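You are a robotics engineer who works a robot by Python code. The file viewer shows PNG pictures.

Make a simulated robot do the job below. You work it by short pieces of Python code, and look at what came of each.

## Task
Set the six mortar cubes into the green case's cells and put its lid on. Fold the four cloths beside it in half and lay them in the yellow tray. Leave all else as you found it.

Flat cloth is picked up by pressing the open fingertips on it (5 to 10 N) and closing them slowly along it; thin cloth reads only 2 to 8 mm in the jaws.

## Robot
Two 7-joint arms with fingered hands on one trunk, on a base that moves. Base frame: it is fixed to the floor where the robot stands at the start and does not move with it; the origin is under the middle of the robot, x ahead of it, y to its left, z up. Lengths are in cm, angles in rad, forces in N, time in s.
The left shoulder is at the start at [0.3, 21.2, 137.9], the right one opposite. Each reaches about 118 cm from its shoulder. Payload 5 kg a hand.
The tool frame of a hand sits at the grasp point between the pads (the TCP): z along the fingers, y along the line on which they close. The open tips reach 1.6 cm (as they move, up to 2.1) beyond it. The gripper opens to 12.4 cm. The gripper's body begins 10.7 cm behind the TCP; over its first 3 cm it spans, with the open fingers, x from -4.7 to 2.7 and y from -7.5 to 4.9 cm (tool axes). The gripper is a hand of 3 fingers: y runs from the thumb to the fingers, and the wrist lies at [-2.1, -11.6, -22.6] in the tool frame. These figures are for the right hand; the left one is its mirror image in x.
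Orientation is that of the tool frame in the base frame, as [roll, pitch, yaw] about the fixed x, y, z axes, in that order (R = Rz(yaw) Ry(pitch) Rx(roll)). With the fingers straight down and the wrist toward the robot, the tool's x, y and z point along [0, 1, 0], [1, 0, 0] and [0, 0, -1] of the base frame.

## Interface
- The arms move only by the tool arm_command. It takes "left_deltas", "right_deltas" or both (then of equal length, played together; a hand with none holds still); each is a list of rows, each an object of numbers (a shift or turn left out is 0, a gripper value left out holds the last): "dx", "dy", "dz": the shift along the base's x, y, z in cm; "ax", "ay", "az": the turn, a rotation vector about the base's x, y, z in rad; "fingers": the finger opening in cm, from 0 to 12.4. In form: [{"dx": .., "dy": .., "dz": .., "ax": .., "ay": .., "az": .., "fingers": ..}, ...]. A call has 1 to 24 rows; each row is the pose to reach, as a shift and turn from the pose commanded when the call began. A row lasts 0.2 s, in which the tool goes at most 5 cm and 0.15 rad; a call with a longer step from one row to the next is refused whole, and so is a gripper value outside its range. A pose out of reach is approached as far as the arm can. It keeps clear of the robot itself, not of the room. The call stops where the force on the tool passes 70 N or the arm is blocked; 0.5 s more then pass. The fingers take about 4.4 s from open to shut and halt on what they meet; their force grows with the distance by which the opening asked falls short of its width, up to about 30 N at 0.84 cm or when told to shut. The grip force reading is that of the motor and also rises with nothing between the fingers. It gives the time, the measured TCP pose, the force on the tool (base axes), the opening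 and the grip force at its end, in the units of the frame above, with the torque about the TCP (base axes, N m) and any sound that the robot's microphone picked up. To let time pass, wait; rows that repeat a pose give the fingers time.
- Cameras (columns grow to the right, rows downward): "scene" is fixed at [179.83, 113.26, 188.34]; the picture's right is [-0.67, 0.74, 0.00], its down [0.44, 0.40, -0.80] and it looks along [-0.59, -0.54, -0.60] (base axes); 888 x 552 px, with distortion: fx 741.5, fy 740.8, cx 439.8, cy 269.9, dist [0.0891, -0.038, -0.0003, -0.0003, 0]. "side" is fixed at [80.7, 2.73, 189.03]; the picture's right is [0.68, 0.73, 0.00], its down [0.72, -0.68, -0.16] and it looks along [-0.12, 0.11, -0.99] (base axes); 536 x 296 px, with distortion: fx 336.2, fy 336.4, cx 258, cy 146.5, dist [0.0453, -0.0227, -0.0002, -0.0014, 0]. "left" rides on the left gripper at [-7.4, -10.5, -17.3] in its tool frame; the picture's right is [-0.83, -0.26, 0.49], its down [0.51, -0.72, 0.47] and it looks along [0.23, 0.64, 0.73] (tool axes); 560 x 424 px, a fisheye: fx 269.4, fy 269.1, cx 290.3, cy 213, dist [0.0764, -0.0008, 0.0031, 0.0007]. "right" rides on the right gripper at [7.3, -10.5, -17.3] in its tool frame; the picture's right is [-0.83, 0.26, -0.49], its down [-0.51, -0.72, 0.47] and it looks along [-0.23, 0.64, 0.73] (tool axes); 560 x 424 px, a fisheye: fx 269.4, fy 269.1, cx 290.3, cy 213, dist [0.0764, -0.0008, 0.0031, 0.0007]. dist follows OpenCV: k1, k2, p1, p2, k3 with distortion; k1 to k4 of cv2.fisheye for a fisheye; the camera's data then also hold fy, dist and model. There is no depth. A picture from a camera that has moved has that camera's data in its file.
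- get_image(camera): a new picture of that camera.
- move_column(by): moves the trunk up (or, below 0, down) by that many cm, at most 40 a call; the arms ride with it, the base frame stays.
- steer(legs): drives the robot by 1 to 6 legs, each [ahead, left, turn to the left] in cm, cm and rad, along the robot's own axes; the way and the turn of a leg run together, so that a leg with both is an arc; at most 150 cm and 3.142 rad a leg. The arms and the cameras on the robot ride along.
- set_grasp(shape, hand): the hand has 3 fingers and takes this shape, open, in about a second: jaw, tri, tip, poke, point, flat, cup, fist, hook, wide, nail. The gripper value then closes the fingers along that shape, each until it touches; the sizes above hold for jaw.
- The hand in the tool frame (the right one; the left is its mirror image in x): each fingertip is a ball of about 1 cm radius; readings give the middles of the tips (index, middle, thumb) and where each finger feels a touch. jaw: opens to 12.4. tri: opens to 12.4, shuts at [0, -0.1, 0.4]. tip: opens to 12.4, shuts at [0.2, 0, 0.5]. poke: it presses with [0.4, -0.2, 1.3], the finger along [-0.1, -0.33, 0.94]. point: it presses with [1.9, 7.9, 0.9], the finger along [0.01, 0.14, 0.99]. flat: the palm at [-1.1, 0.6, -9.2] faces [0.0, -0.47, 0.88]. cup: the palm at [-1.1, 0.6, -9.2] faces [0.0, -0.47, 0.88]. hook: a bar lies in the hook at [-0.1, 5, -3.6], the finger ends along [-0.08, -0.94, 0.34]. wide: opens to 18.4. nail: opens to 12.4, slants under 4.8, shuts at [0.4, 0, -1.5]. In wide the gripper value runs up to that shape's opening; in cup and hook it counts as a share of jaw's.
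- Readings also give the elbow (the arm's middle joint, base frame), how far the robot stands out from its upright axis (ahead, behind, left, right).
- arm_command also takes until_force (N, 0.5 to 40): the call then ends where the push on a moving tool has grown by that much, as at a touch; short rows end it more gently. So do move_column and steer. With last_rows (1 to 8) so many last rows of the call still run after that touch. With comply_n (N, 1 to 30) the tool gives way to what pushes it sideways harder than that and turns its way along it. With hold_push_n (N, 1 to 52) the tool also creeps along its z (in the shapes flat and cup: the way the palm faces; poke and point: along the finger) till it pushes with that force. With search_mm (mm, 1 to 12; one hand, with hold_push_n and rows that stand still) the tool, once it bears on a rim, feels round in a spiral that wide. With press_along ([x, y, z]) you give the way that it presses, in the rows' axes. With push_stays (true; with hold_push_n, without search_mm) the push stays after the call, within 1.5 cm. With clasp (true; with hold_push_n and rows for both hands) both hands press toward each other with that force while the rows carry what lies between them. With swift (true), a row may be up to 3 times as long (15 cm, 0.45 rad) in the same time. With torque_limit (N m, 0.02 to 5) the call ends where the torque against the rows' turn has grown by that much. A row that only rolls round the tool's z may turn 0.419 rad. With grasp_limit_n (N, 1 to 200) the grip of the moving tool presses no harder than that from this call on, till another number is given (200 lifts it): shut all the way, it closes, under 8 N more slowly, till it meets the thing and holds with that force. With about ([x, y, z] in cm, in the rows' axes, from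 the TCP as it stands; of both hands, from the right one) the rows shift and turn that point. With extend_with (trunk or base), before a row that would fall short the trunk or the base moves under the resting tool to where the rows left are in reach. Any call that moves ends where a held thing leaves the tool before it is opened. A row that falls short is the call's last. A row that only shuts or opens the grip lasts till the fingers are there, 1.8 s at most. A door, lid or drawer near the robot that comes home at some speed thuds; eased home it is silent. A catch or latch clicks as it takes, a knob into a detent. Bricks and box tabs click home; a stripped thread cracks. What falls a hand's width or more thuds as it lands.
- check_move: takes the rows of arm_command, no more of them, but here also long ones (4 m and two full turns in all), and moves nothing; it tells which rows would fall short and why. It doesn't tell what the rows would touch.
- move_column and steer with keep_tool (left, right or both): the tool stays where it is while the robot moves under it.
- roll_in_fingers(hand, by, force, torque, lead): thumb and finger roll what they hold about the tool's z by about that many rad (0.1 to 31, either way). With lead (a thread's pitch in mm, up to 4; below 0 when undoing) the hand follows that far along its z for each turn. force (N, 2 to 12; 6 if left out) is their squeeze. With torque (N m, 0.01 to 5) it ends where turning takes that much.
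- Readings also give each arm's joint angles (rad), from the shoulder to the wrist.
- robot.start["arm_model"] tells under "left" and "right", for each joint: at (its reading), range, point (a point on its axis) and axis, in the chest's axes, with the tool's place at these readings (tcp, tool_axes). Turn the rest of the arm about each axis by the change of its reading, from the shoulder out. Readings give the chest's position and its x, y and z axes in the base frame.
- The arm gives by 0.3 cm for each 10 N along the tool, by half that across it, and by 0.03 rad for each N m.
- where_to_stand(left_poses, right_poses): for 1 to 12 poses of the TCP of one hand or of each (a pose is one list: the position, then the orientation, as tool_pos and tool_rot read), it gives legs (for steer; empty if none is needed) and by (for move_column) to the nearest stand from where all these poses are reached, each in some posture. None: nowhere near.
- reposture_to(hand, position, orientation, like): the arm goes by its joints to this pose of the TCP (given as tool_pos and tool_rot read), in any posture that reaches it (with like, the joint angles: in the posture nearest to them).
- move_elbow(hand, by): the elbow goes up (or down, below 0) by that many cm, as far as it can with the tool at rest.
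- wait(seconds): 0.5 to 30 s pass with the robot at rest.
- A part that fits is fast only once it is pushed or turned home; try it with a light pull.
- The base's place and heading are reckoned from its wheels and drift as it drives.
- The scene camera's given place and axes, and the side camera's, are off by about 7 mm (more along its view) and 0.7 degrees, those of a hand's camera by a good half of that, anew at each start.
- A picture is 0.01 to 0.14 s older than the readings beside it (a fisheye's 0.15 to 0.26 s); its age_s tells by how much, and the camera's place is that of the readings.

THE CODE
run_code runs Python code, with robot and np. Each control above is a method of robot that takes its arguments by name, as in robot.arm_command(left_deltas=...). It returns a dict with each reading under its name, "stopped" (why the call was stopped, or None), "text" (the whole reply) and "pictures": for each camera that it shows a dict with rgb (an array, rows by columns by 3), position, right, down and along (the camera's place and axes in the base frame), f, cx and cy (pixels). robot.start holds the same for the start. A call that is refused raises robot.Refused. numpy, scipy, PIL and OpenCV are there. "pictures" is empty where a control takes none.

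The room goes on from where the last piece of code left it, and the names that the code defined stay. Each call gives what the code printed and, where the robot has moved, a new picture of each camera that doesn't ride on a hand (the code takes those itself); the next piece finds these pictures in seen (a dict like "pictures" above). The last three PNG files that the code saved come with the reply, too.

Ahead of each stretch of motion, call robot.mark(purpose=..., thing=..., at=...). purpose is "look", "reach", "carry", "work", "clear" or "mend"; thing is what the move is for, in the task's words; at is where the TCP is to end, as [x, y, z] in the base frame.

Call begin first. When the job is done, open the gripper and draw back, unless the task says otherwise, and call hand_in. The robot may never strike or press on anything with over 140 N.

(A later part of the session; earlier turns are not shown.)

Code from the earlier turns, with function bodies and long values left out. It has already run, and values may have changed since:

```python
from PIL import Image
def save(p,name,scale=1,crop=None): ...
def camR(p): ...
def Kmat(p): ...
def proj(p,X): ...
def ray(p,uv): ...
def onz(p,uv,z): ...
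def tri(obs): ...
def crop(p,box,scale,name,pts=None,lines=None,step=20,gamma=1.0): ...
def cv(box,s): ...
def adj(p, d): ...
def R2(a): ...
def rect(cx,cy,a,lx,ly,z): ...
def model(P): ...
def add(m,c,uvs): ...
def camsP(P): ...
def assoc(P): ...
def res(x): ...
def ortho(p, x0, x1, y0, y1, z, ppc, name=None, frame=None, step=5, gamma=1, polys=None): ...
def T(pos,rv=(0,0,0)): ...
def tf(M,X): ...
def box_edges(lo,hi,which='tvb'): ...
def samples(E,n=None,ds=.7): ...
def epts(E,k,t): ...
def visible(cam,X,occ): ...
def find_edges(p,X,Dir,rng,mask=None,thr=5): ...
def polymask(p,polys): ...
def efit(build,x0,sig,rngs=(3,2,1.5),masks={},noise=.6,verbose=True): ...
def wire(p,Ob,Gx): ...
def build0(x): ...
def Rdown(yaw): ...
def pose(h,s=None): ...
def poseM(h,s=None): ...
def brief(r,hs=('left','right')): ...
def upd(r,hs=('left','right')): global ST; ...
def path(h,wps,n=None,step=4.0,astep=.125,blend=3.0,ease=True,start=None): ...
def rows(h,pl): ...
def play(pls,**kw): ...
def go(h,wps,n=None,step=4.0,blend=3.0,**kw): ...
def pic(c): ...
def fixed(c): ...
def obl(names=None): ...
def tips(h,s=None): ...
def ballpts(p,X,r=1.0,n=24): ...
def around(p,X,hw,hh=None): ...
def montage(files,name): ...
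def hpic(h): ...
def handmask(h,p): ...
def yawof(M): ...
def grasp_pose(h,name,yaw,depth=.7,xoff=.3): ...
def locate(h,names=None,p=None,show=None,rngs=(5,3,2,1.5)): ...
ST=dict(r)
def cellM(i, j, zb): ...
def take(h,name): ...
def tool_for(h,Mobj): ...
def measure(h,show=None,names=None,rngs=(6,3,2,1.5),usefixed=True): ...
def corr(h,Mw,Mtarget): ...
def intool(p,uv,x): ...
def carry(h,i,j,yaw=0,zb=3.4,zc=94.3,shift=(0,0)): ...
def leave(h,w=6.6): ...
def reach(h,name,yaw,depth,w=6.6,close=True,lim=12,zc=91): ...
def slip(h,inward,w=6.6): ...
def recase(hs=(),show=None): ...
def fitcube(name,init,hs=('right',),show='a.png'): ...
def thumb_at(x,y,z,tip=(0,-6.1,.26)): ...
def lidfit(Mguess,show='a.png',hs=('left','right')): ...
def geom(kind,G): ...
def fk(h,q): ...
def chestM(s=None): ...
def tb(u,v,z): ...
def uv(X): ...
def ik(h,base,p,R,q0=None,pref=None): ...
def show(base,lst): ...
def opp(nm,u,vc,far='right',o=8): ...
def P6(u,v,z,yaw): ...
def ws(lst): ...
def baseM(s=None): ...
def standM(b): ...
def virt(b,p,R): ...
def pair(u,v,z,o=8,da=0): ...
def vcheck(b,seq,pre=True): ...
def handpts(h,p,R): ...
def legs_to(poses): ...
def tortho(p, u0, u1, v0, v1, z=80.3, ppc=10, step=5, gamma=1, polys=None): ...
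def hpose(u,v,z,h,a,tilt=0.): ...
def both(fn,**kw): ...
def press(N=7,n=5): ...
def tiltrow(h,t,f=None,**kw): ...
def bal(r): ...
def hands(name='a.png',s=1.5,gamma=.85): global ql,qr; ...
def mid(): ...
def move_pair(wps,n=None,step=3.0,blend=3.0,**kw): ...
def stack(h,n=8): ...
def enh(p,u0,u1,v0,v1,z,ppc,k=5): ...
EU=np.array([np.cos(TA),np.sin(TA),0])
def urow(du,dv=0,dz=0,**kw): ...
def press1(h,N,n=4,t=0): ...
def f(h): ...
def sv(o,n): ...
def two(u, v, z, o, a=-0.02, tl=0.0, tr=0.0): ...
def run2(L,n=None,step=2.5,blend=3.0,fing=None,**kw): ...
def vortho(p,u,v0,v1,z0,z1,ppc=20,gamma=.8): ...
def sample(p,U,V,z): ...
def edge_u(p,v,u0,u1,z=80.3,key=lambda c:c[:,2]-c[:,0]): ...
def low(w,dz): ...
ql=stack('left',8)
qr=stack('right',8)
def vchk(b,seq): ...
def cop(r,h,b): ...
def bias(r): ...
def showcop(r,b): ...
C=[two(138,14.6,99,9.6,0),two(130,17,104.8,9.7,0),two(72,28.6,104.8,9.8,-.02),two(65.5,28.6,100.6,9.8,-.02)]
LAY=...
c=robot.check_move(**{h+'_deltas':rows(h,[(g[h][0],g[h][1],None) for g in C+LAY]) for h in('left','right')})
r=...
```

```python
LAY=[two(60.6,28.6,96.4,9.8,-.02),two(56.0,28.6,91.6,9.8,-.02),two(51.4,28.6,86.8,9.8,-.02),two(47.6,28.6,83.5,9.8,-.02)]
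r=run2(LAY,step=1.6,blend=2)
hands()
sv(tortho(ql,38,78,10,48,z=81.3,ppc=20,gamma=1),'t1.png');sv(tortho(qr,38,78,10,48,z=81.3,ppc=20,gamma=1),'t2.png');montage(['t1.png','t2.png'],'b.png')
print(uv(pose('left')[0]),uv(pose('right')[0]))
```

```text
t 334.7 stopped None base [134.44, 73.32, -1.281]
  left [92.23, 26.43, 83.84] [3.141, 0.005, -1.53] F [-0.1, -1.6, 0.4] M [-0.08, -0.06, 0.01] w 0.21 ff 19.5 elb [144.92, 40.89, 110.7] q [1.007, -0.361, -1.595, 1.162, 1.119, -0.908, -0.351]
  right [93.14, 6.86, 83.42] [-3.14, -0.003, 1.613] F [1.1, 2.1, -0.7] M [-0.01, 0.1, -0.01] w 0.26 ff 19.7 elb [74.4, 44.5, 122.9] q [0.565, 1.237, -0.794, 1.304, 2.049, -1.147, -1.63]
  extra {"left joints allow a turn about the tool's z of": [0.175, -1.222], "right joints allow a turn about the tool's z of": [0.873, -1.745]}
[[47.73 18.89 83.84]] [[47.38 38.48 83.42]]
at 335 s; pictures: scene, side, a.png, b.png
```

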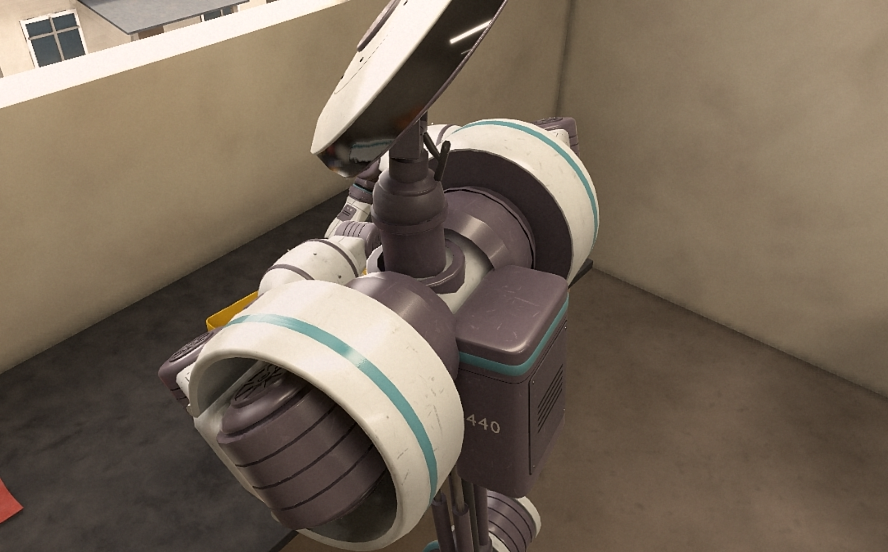

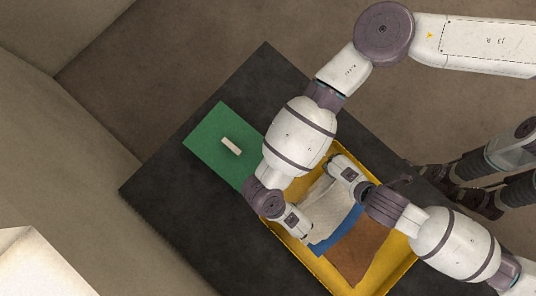

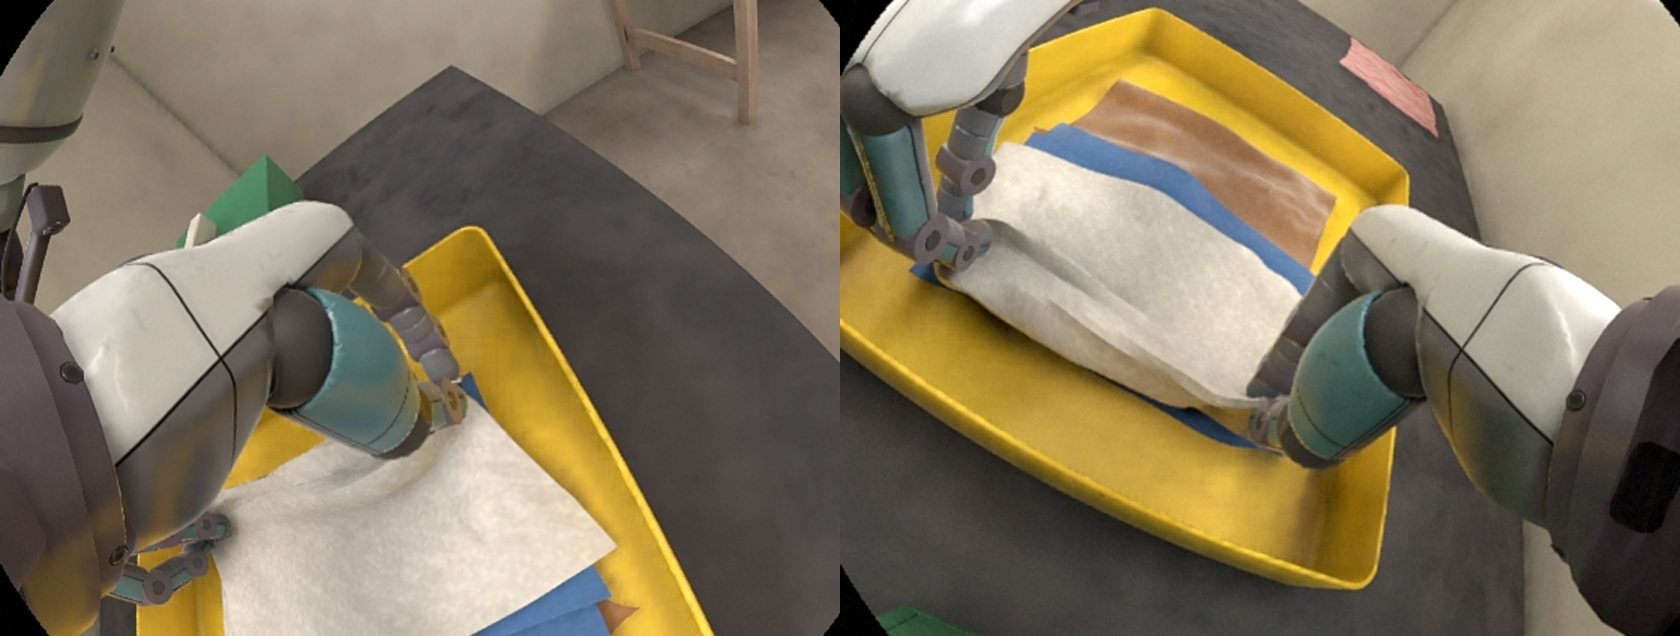

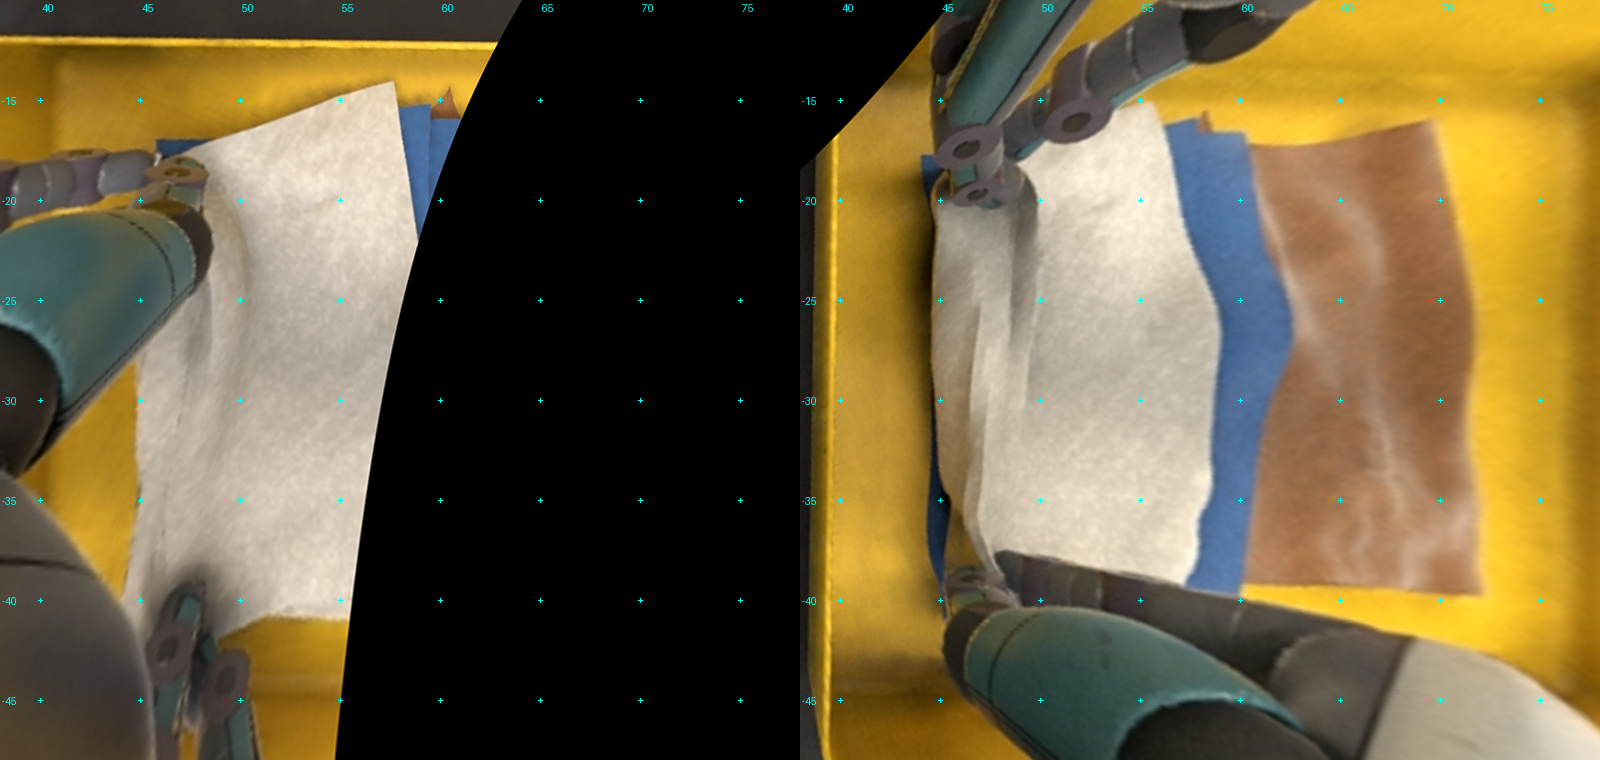

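```python
ql=stack('left',10);qr=stack('right',10);sd=stack('side',10)
for q in (ql,qr,sd): q['rgb']=q['rgb'].astype(np.uint8)
crop(ql,(270,240,440,424),6,'a.png',step=20,gamma=1.6)
crop(qr,(40,70,330,310),5,'b.png',step=20,gamma=1.6)
sv(tortho(sd,38,70,10,48,z=81.3,ppc=26,gamma=1.2),'c.png')
```

```text
at 335 s; pictures: a.png, b.png, c.png
```

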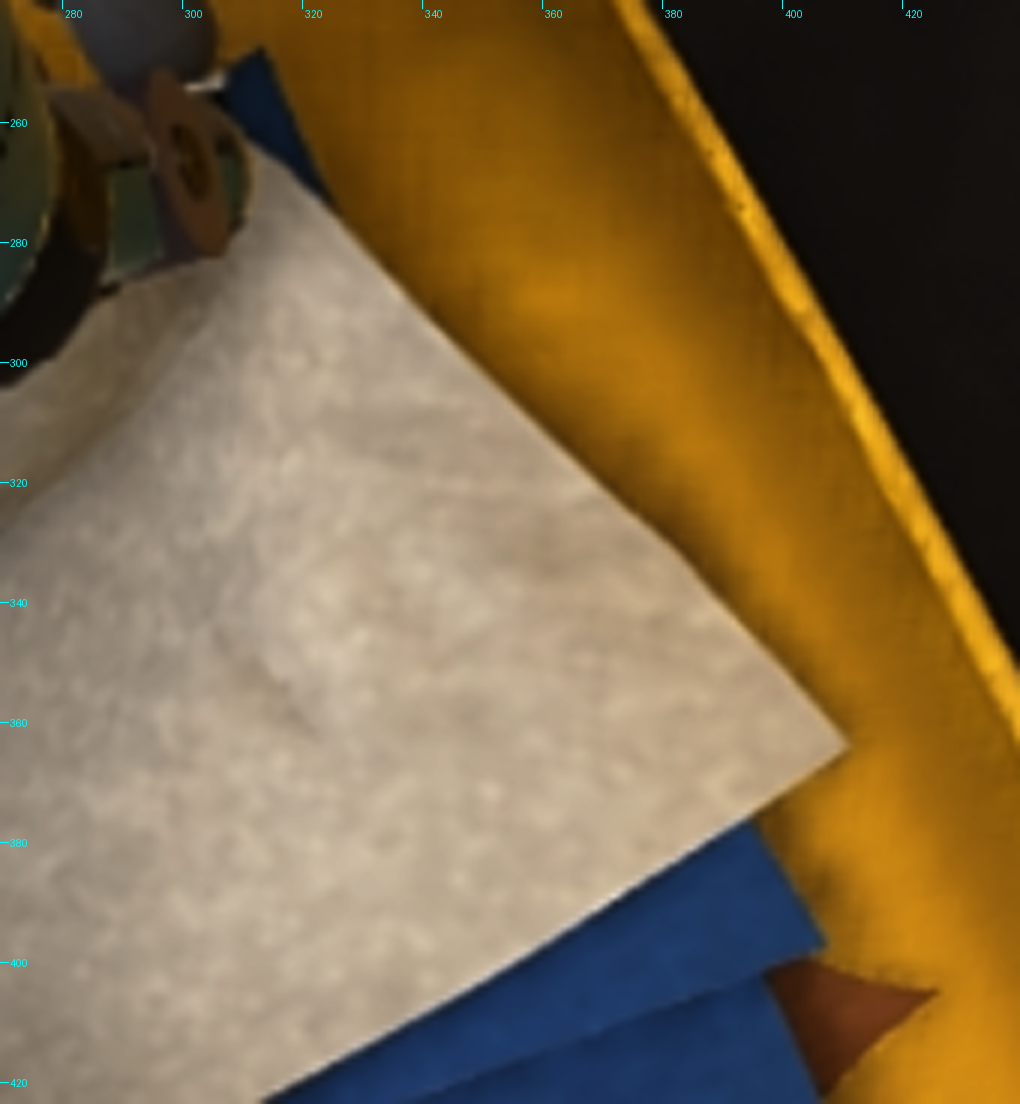

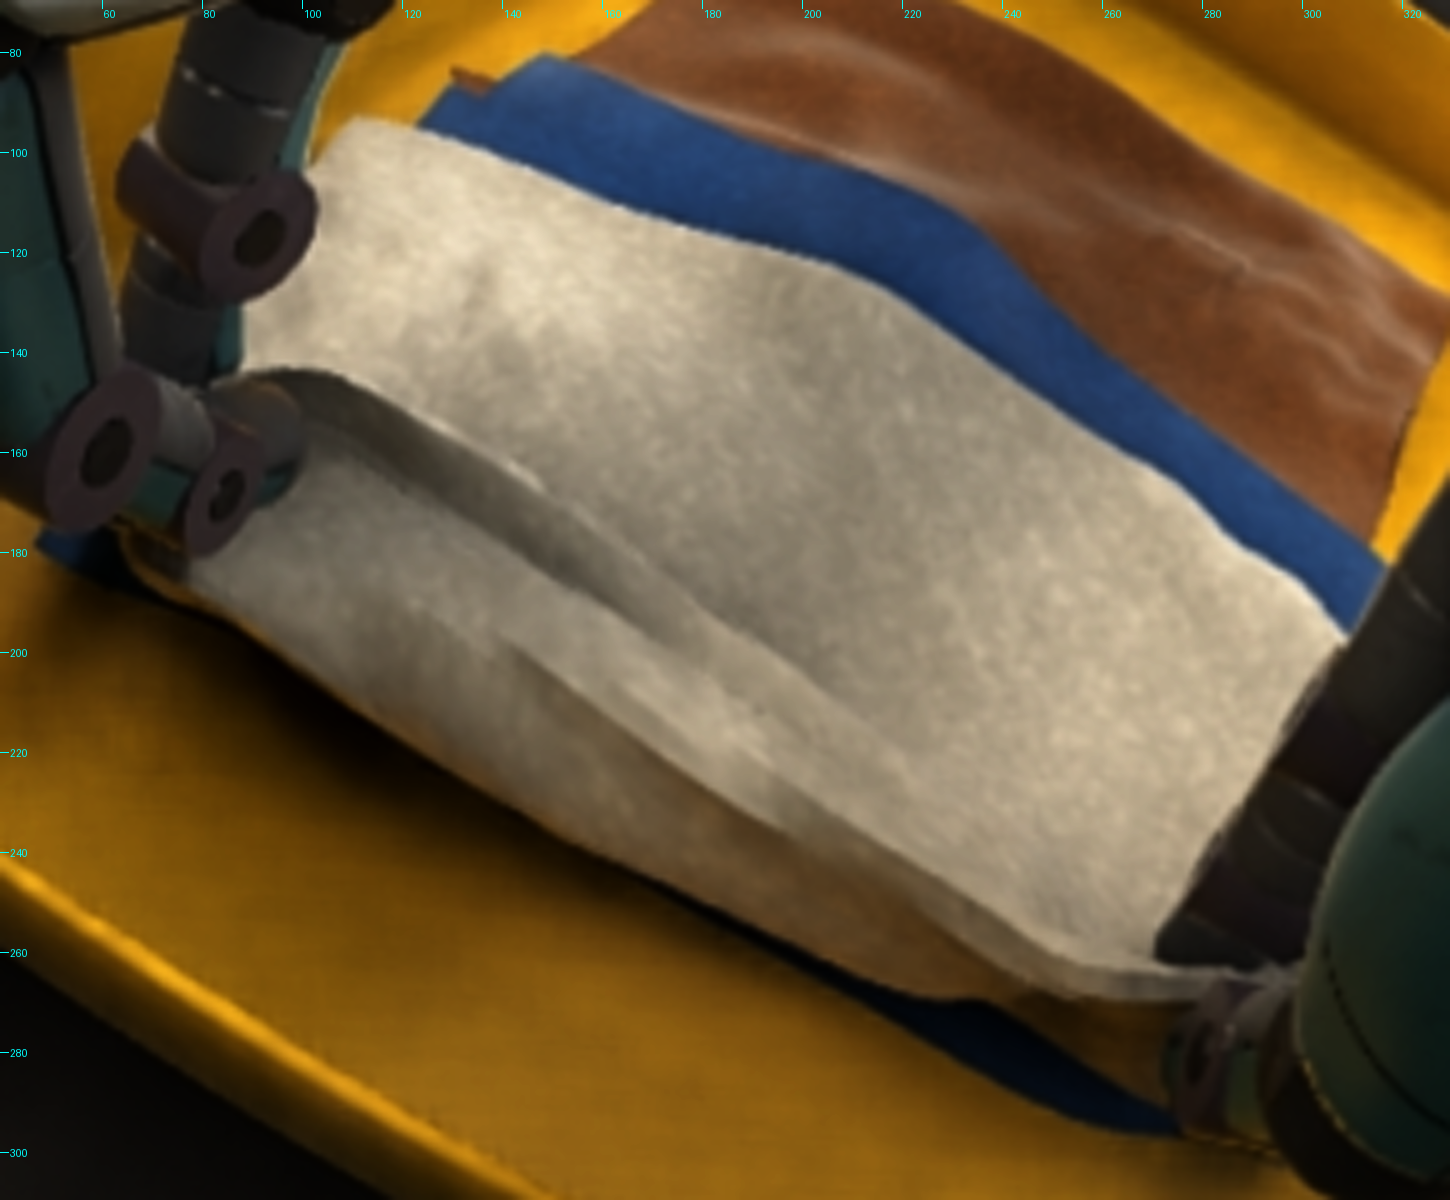

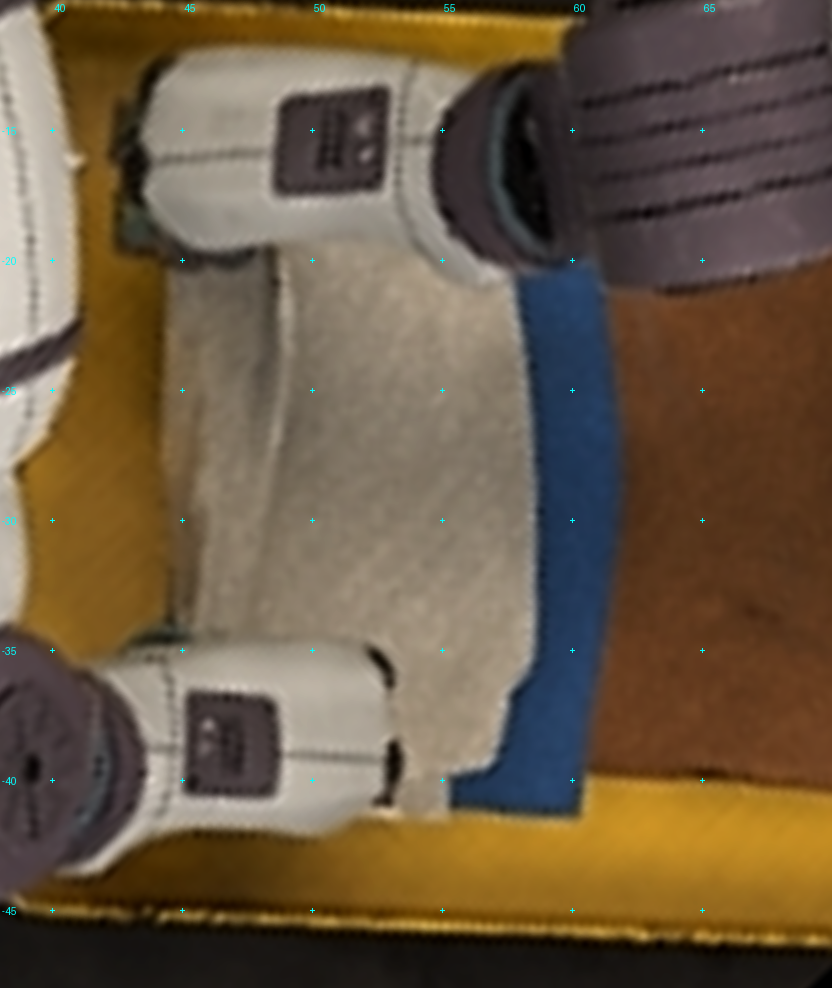

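```python
m=mid()
r=move_pair([(m[0]-1.1,m[1],m[2]-.3,0)],n=4)
print([r[h+'_contact_force'] for h in('left','right')])
m=mid()
robot.mark(purpose='clear',thing='white cloth',at=[float(x) for x in pose('left')[0]+[0,0,13]+8*EU])
r=move_pair([(m[0],m[1],m[2],0,2.0),(m[0]-.3,m[1],m[2]+1.6,0,2.3),(m[0]-.6,m[1],m[2]+5,0,3.0),(m[0]+9,m[1],m[2]+13,0,5.0)],step=2.5,blend=1.5)
hands()
sv(tortho(ql,38,78,10,48,z=81.3,ppc=20,gamma=1.2),'t1.png');sv(tortho(qr,38,78,10,48,z=81.3,ppc=20,gamma=1.2),'t2.png');montage(['t1.png','t2.png'],'b.png')
```

```text
t 335.9 stopped None base [134.43, 73.32, -1.281]
  left [91.22, 26.34, 83.64] [3.14, 0.004, -1.53] F [-0.1, -1.5, 0.5] M [-0.05, -0.07, 0.0] w 0.21 ff 20.2 elb [143.71, 41.11, 110.82] q [1.0, -0.386, -1.597, 1.127, 1.119, -0.901, -0.361]
  right [92.03, 6.81, 83.22] [-3.138, -0.003, 1.614] F [0.6, 1.6, -0.7] M [0.04, 0.02, 0.02] w 0.26 ff 19.5 elb [74.4, 44.52, 122.8] q [0.562, 1.237, -0.789, 1.278, 2.054, -1.159, -1.655]
  extra {"left joints allow a turn about the tool's z of": [0.0, -1.047], "right joints allow a turn about the tool's z of": [0.873, -1.745]}
[[-0.1, -1.5, 0.5], [0.6, 1.6, -0.7]]
t 339.5 stopped None base [134.43, 73.32, -1.281]
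  left [100.13, 27.01, 96.64] [3.14, 0.004, -1.53] F [-0.2, 0.4, 0.2] M [-0.07, -0.04, 0.01] w 4.69 ff 0.1 elb [154.5, 36.71, 115.58] q [1.175, -0.183, -1.515, 1.534, 1.169, -1.051, -0.171]
  right [100.98, 7.39, 96.27] [-3.14, 0.0, 1.613] F [0.5, -0.1, -0.5] M [0.03, 0.03, 0.03] w 4.83 ff 0.0 elb [72.69, 44.79, 127.7] q [0.67, 1.333, -0.764, 1.592, 1.997, -1.162, -1.326]
  extra {"left joints allow a turn about the tool's z of": [1.047, -1.745], "right joints allow a turn about the tool's z of": [2.094, -2.094]}
at 339 s; pictures: scene, side, a.png, b.png
```

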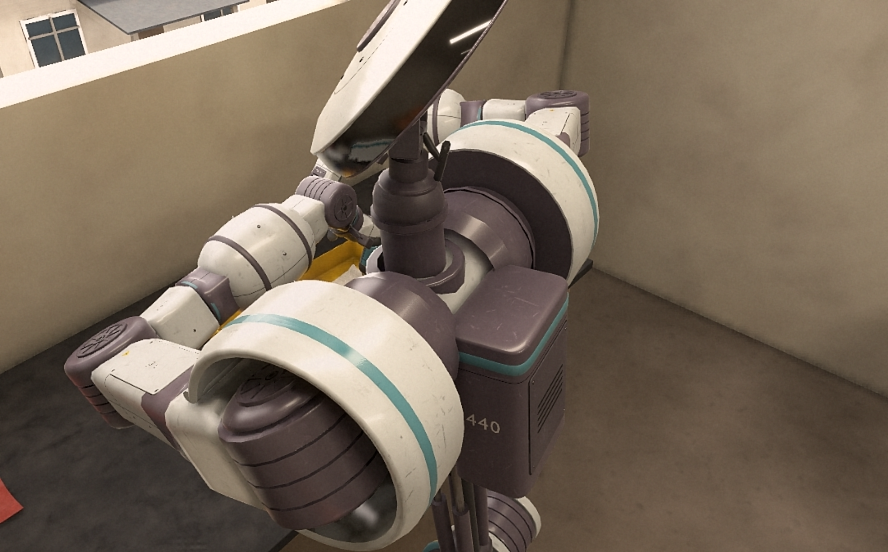

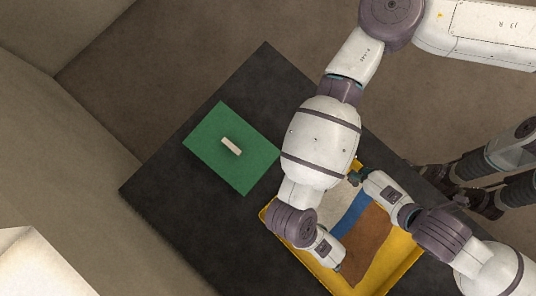

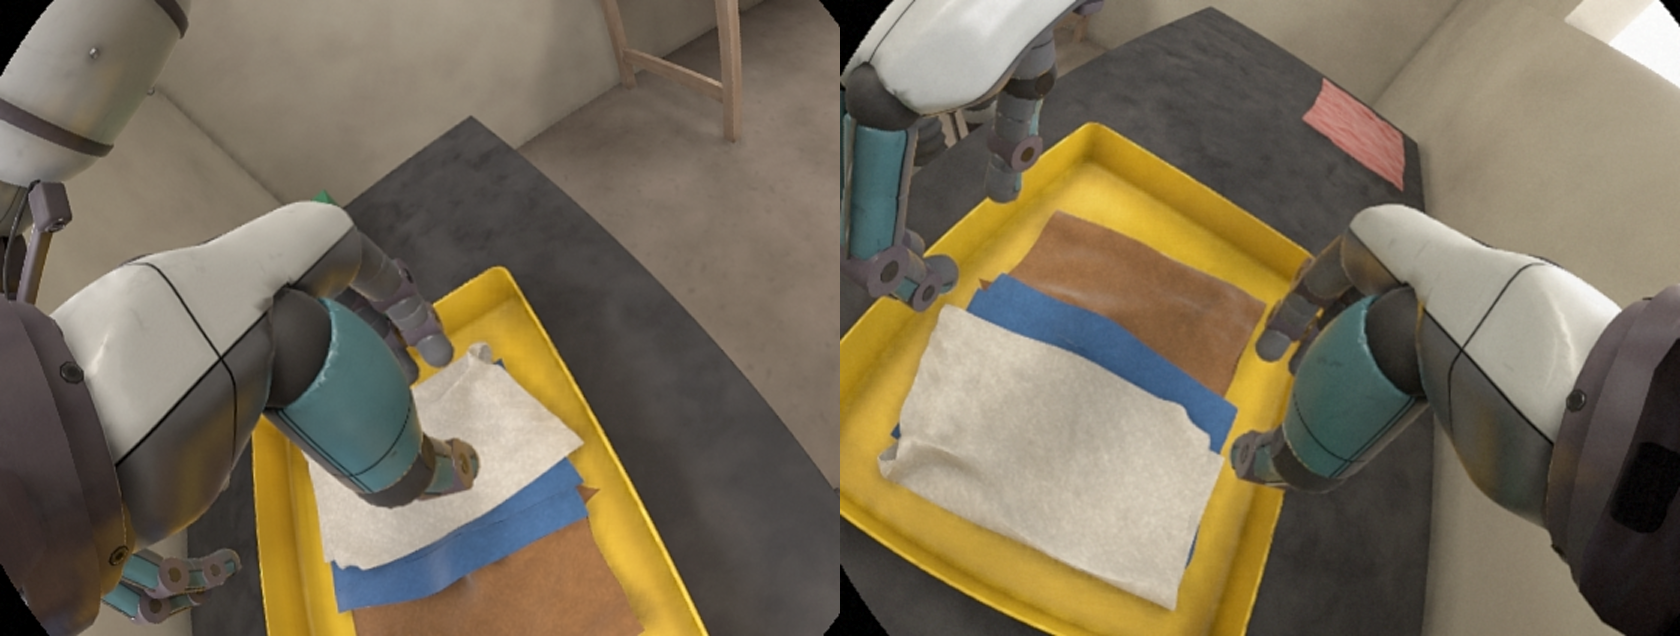

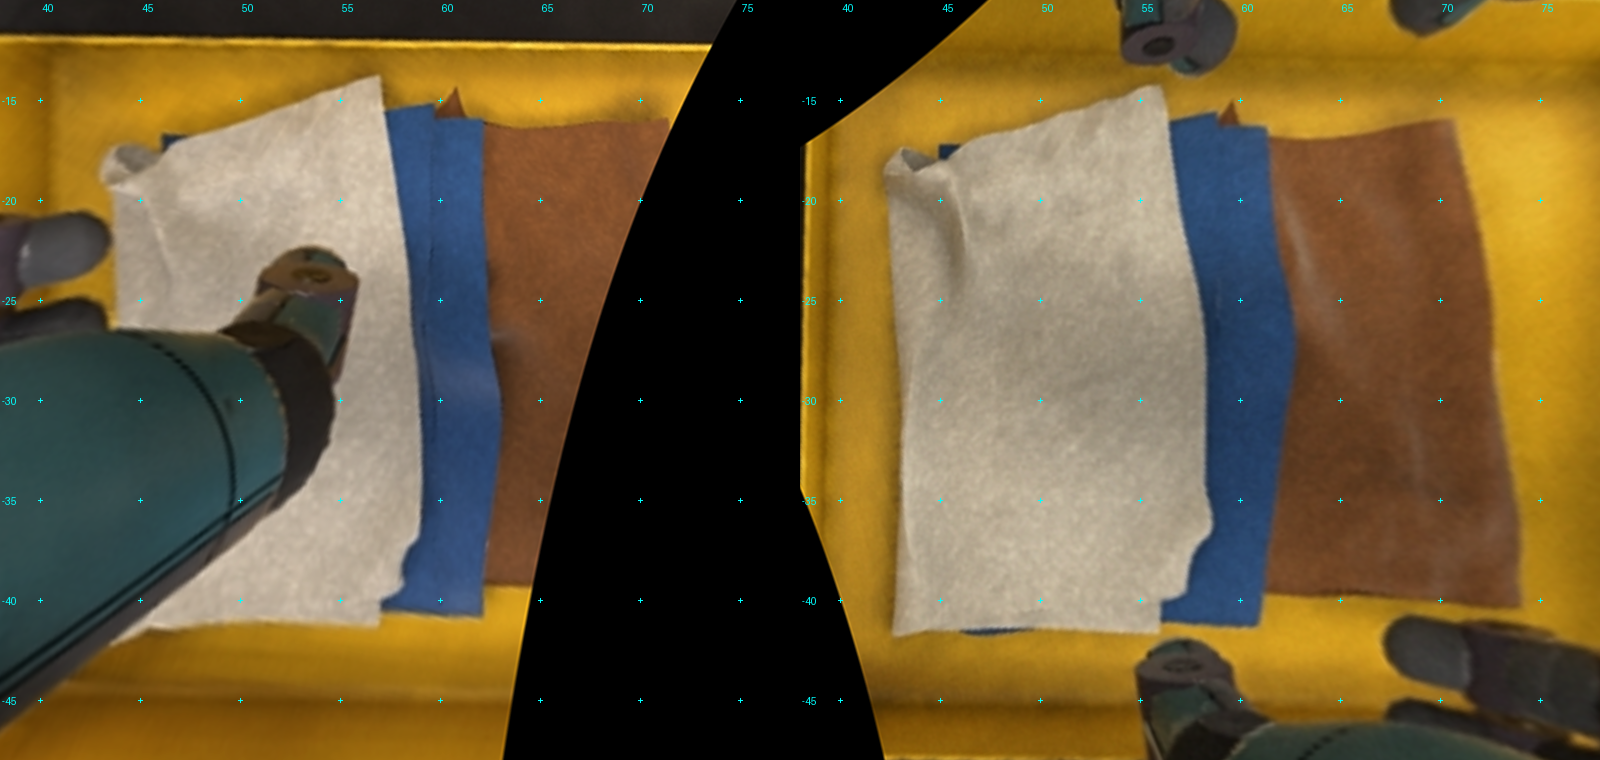

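```python
qr=stack('right',6);qr['rgb']=qr['rgb'].astype(np.uint8)
polys=[]
crop(qr,(100,0,520,140),4,'a.png',step=20,gamma=.8)
for px in [(365,60),(395,25)]:
    d=ray(qr,np.array(px,float))[0];o=qr['position'];a=uv(o)[0];b=uv(o+d*100)[0];t=(69-a[1])/(b[1]-a[1]);print(px,a+(b-a)*t)
for k,p in robot.start['pictures'].items(): Image.fromarray(p['rgb']).save(f's_{k}.png')
montage(['s_left.png','s_right.png'],'b.png');Image.fromarray(robot.start['pictures']['scene']['rgb']).save('c.png')
```

```text
(365, 60) [278.73  69.    56.42]
(395, 25) [277.79  69.    94.12]
at 339 s; pictures: s_side.png, b.png, c.png
```

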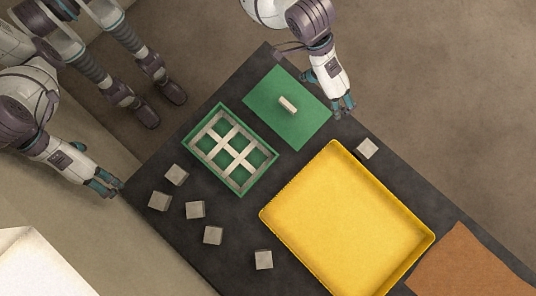

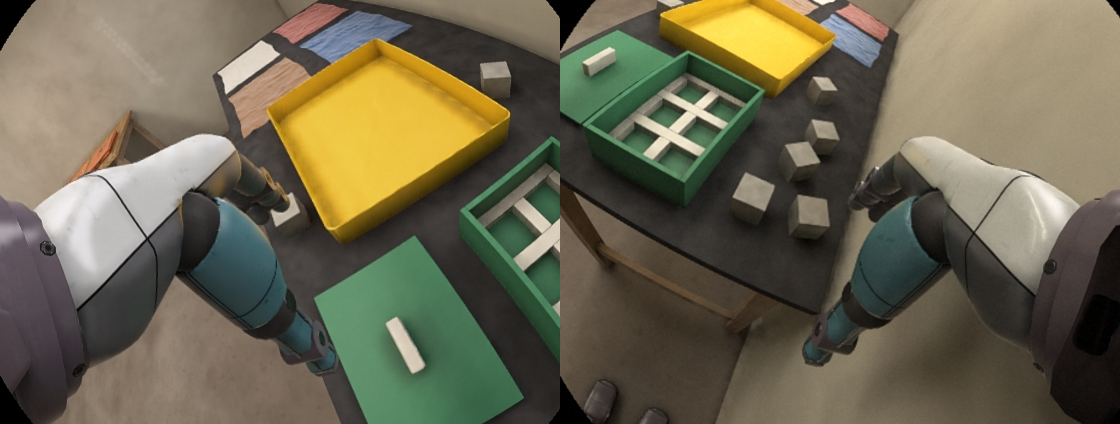

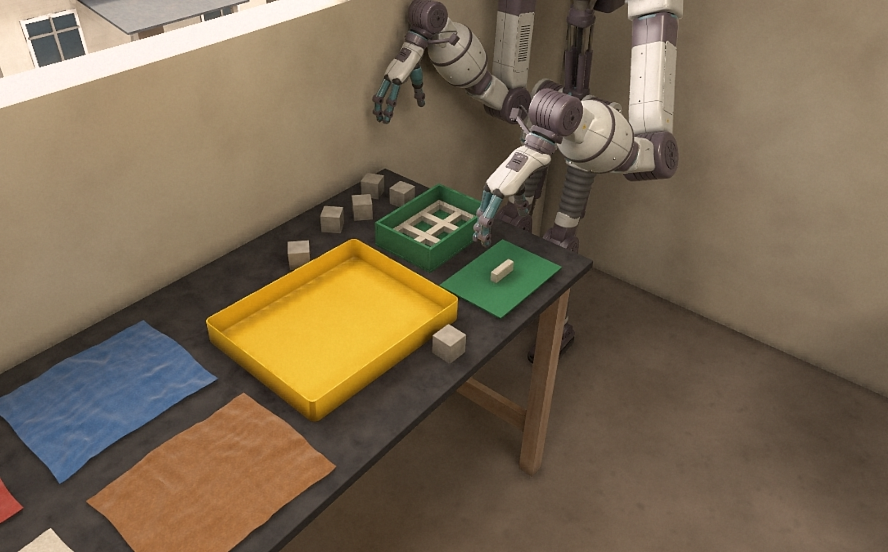

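```python
G=two(139.2,48.2,90.5,9.8,0,-.004,-.004);b=tb(126,-24.83,0);sh=b[:2]-np.array(ST['robot x, y, heading'][:2]);sh=np.r_[sh,0]
robot.mark(purpose='reach',thing='red cloth',at=[float(x) for x in G['left'][0]])
G0={h:(G[h][0]-sh,G[h][1]) for h in G}
r=run2([two(84,39,96,9.8,-.01),G0],step=4,blend=5,fing=[6.5,7.5])
if not r['stopped']:
    legs=legs_to([(b[0],b[1],-1.281)]);print(legs)
    r=robot.steer(legs=legs);upd(r)
hands()
sv(tortho(ql,116,162,28,68,z=80.3,ppc=18),'t1.png');sv(tortho(qr,116,162,28,68,z=80.3,ppc=18),'t2.png');montage(['t1.png','t2.png'],'b.png')
print(uv(pose('left')[0]),uv(pose('right')[0]))
```

```text
t 344.0 stopped None base [134.43, 73.32, -1.281]
  left [151.66, 11.06, 90.9] [3.136, 0.0, -1.504] F [0.0, 0.6, 0.3] M [-0.1, -0.03, 0.04] w 7.36 ff 0.1 elb [185.31, 47.89, 118.51] q [1.199, 0.515, -1.349, 1.431, 1.721, -1.117, -1.065]
  right [152.96, -8.49, 90.5] [3.14, -0.002, 1.635] F [0.7, 0.2, -0.2] M [-0.02, 0.08, 0.01] w 7.34 ff 0.1 elb [114.99, 23.79, 117.01] q [1.175, 0.305, -1.002, 0.853, 1.508, -1.162, -1.051]
  extra {"left joints allow a turn about the tool's z of": [2.269, -3.491], "right joints allow a turn about the tool's z of": [2.443, -0.349]}
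[[7.77, 32.23, 0.0]]
t 347.9 stopped None base [167.08, 75.37, -1.284]
  left [184.47, 12.94, 90.78] [3.137, 0.0, -1.506] F [0.1, 0.1, 0.3] M [-0.01, -0.02, 0.0] w 7.36 ff 0.0 elb [218.12, 49.7, 118.48] q [1.199, 0.515, -1.349, 1.429, 1.721, -1.117, -1.065]
  right [185.68, -6.59, 90.47] [3.14, -0.003, 1.633] F [0.6, 0.0, -0.4] M [0.01, 0.06, 0.02] w 7.34 ff 0.1 elb [147.71, 25.82, 117.0] q [1.175, 0.305, -1.002, 0.853, 1.508, -1.162, -1.052]
[[138.91  38.27  90.78]] [[138.87  57.84  90.47]]
at 348 s; pictures: scene, side, a.png, b.png
```

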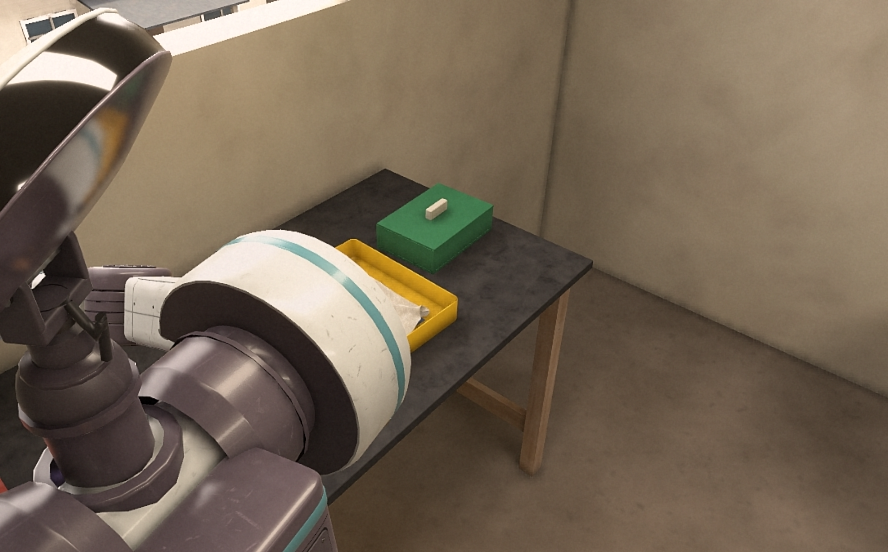

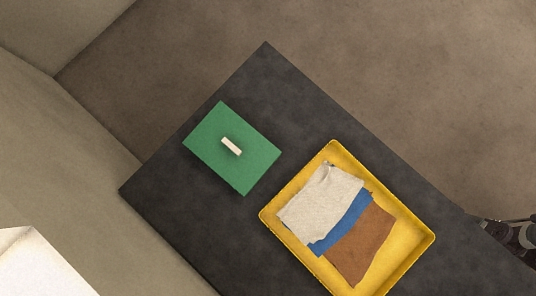

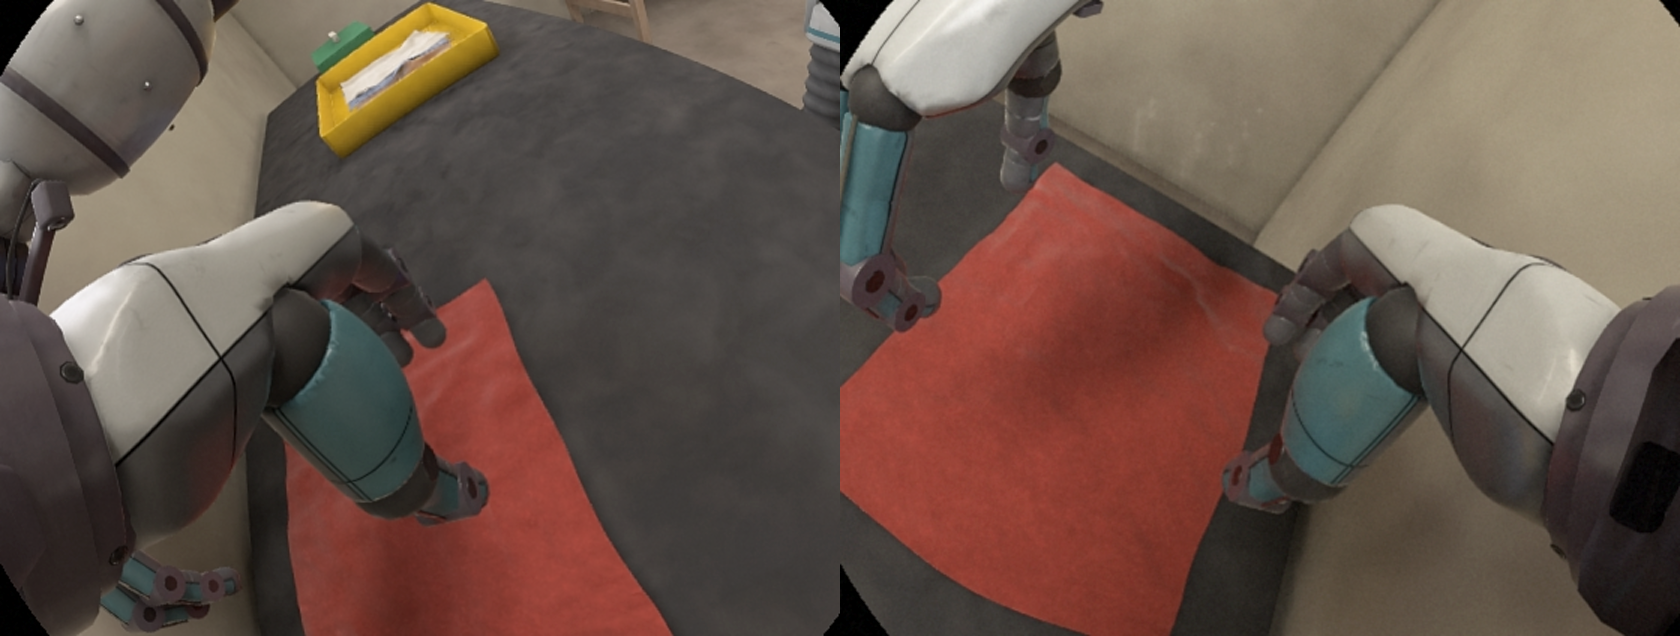

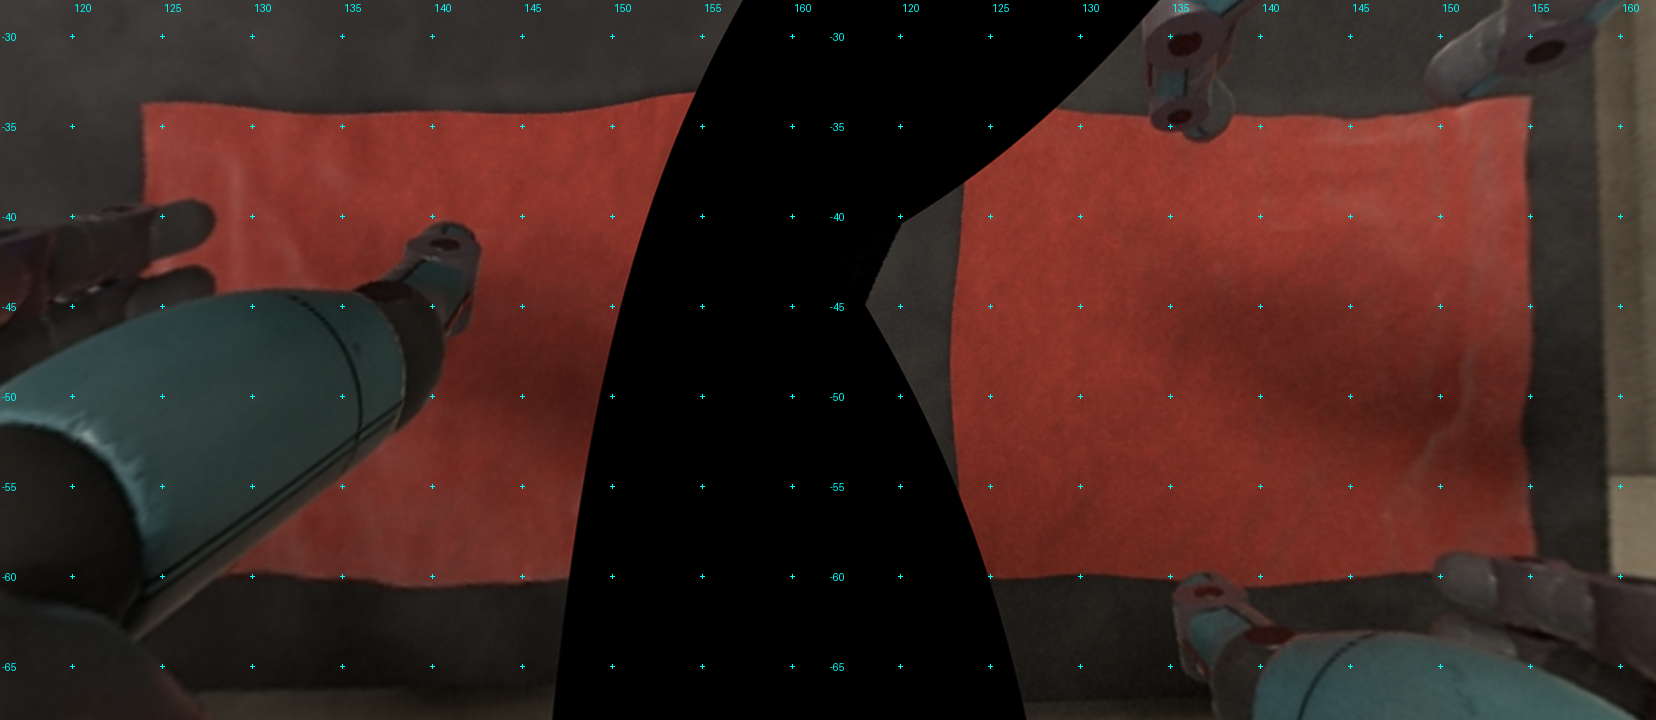

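```python
G={'left':hpose(139.5,37.7,82.5,'left',0,-.006),'right':hpose(139.9,56.7,82.2,'right',0,-.002)}
robot.mark(purpose='reach',thing='red cloth',at=[float(x) for x in G['left'][0]-[0,0,.7]])
r=both(lambda h:path(h,[(G[h][0]+[0,0,2.5],G[h][1]),(G[h][0],G[h][1])],n=5,step=2.5,blend=1.5));B0=bias(r)
r=press(5.5,8);showcop(r,B0)
```

```text
t 349.5 stopped None base [167.08, 75.37, -1.284]
  left [185.0, 13.43, 83.01] [3.137, 0.0, -1.506] F [0.0, -0.2, 0.5] M [0.02, -0.03, -0.01] w 7.36 ff 0.0 elb [216.61, 50.51, 115.11] q [1.119, 0.485, -1.367, 1.332, 1.707, -1.061, -1.171]
  right [186.65, -5.58, 82.7] [3.14, 0.007, 1.634] F [0.8, 0.2, -0.1] M [-0.03, 0.1, 0.02] w 7.34 ff 0.0 elb [150.59, 27.38, 114.2] q [1.114, 0.237, -0.99, 0.728, 1.491, -1.086, -1.161]
  extra {"left joints allow a turn about the tool's z of": [2.094, -2.967], "right joints allow a turn about the tool's z of": [2.094, -0.175]}
t 351.5 stopped None base [167.08, 75.36, -1.284]
  left [184.98, 13.38, 81.8] [3.136, -0.003, -1.503] F [0.4, -1.9, 8.1] M [-0.07, -0.1, 0.06] w 7.39 ff 0.1 elb [216.09, 50.61, 114.51] q [1.103, 0.475, -1.363, 1.309, 1.703, -1.052, -1.189]
  right [186.67, -5.59, 81.47] [3.142, 0.008, 1.634] F [0.9, -1.2, 7.5] M [-0.12, 0.23, -0.06] w 7.39 ff 0.1 elb [151.49, 27.71, 113.99] q [1.108, 0.216, -0.984, 0.684, 1.491, -1.077, -1.192]
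  extra {'left_mean force': [0.37, -0.27, 2.12], 'left_touch': [None, None, [-0.49, -5.37, 1.52]], 'right_mean force': [0.67, 0.09, 1.97], "left joints allow a turn about the tool's z of": [1.92, -2.967], "right joints allow a turn about the tool's z of": [2.094, -0.175]}
left push 7.6 M -0.06 centre -0.8 tips [[-0.83, 4.64, 0.58], [1.52, 4.57, 0.32], [-0.03, -4.8, 0.24]] [139.45  37.86  81.8 ]
right push 7.6 M -0.136 centre -1.8 tips [[0.78, 4.73, 0.44], [-1.57, 4.64, 0.41], [-0.01, -4.81, 0.37]] [139.92  56.9   81.47]
at 352 s; pictures: scene, side
```

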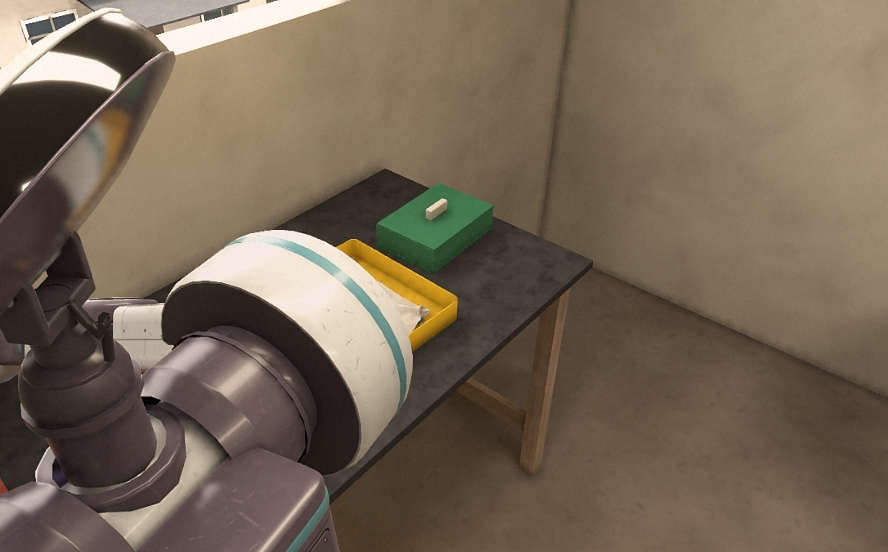

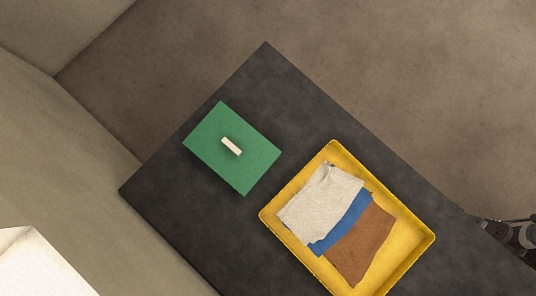

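```python
robot.mark(purpose='work',thing='red cloth',at=[float(x) for x in pose('left')[0]])
r=robot.arm_command(left_deltas=[{},{}]+[{'fingers':0}]*2,right_deltas=[{},{}]+[{'fingers':0}]*2,hold_push_n=5.5);upd(r);showcop(r,B0)
hands()
sv(tortho(ql,118,160,29,65,z=80.3,ppc=20,gamma=.8),'t1.png');sv(tortho(qr,118,160,29,65,z=80.3,ppc=20,gamma=.8),'t2.png');montage(['t1.png','t2.png'],'b.png')
```

```text
t 356.0 stopped None base [167.08, 75.38, -1.284]
  left [185.02, 13.45, 81.98] [3.138, -0.003, -1.506] F [1.9, 1.6, 6.5] M [-0.02, -0.07, -0.01] w 0.0 ff 20.5 elb [216.2, 50.61, 114.52] q [1.107, 0.478, -1.361, 1.314, 1.7, -1.058, -1.187]
  right [186.76, -5.53, 81.61] [3.14, 0.008, 1.634] F [2.3, -0.8, 6.9] M [-0.07, 0.16, 0.01] w 0.14 ff 19.9 elb [151.4, 27.7, 114.0] q [1.11, 0.218, -0.979, 0.689, 1.487, -1.079, -1.19]
  extra {'left_mean force': [0.98, 0.19, 5.94], 'right_mean force': [1.29, -0.55, 5.81], "left joints allow a turn about the tool's z of": [1.92, -2.967], "right joints allow a turn about the tool's z of": [2.094, -0.175]}
left push 6.0 M -0.007 centre -0.1 tips [[-0.96, 0.18, 0.37], [1.57, 0.2, 0.4], [0.09, -1.72, 0.42]] [139.49  37.8   81.98]
right push 7.0 M -0.084 centre -1.2 tips [[0.71, 0.02, 0.42], [-1.58, 0.46, 0.32], [-0.31, -1.68, 0.33]] [140.01  56.85  81.61]
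at 356 s; pictures: scene, side, a.png, b.png
```

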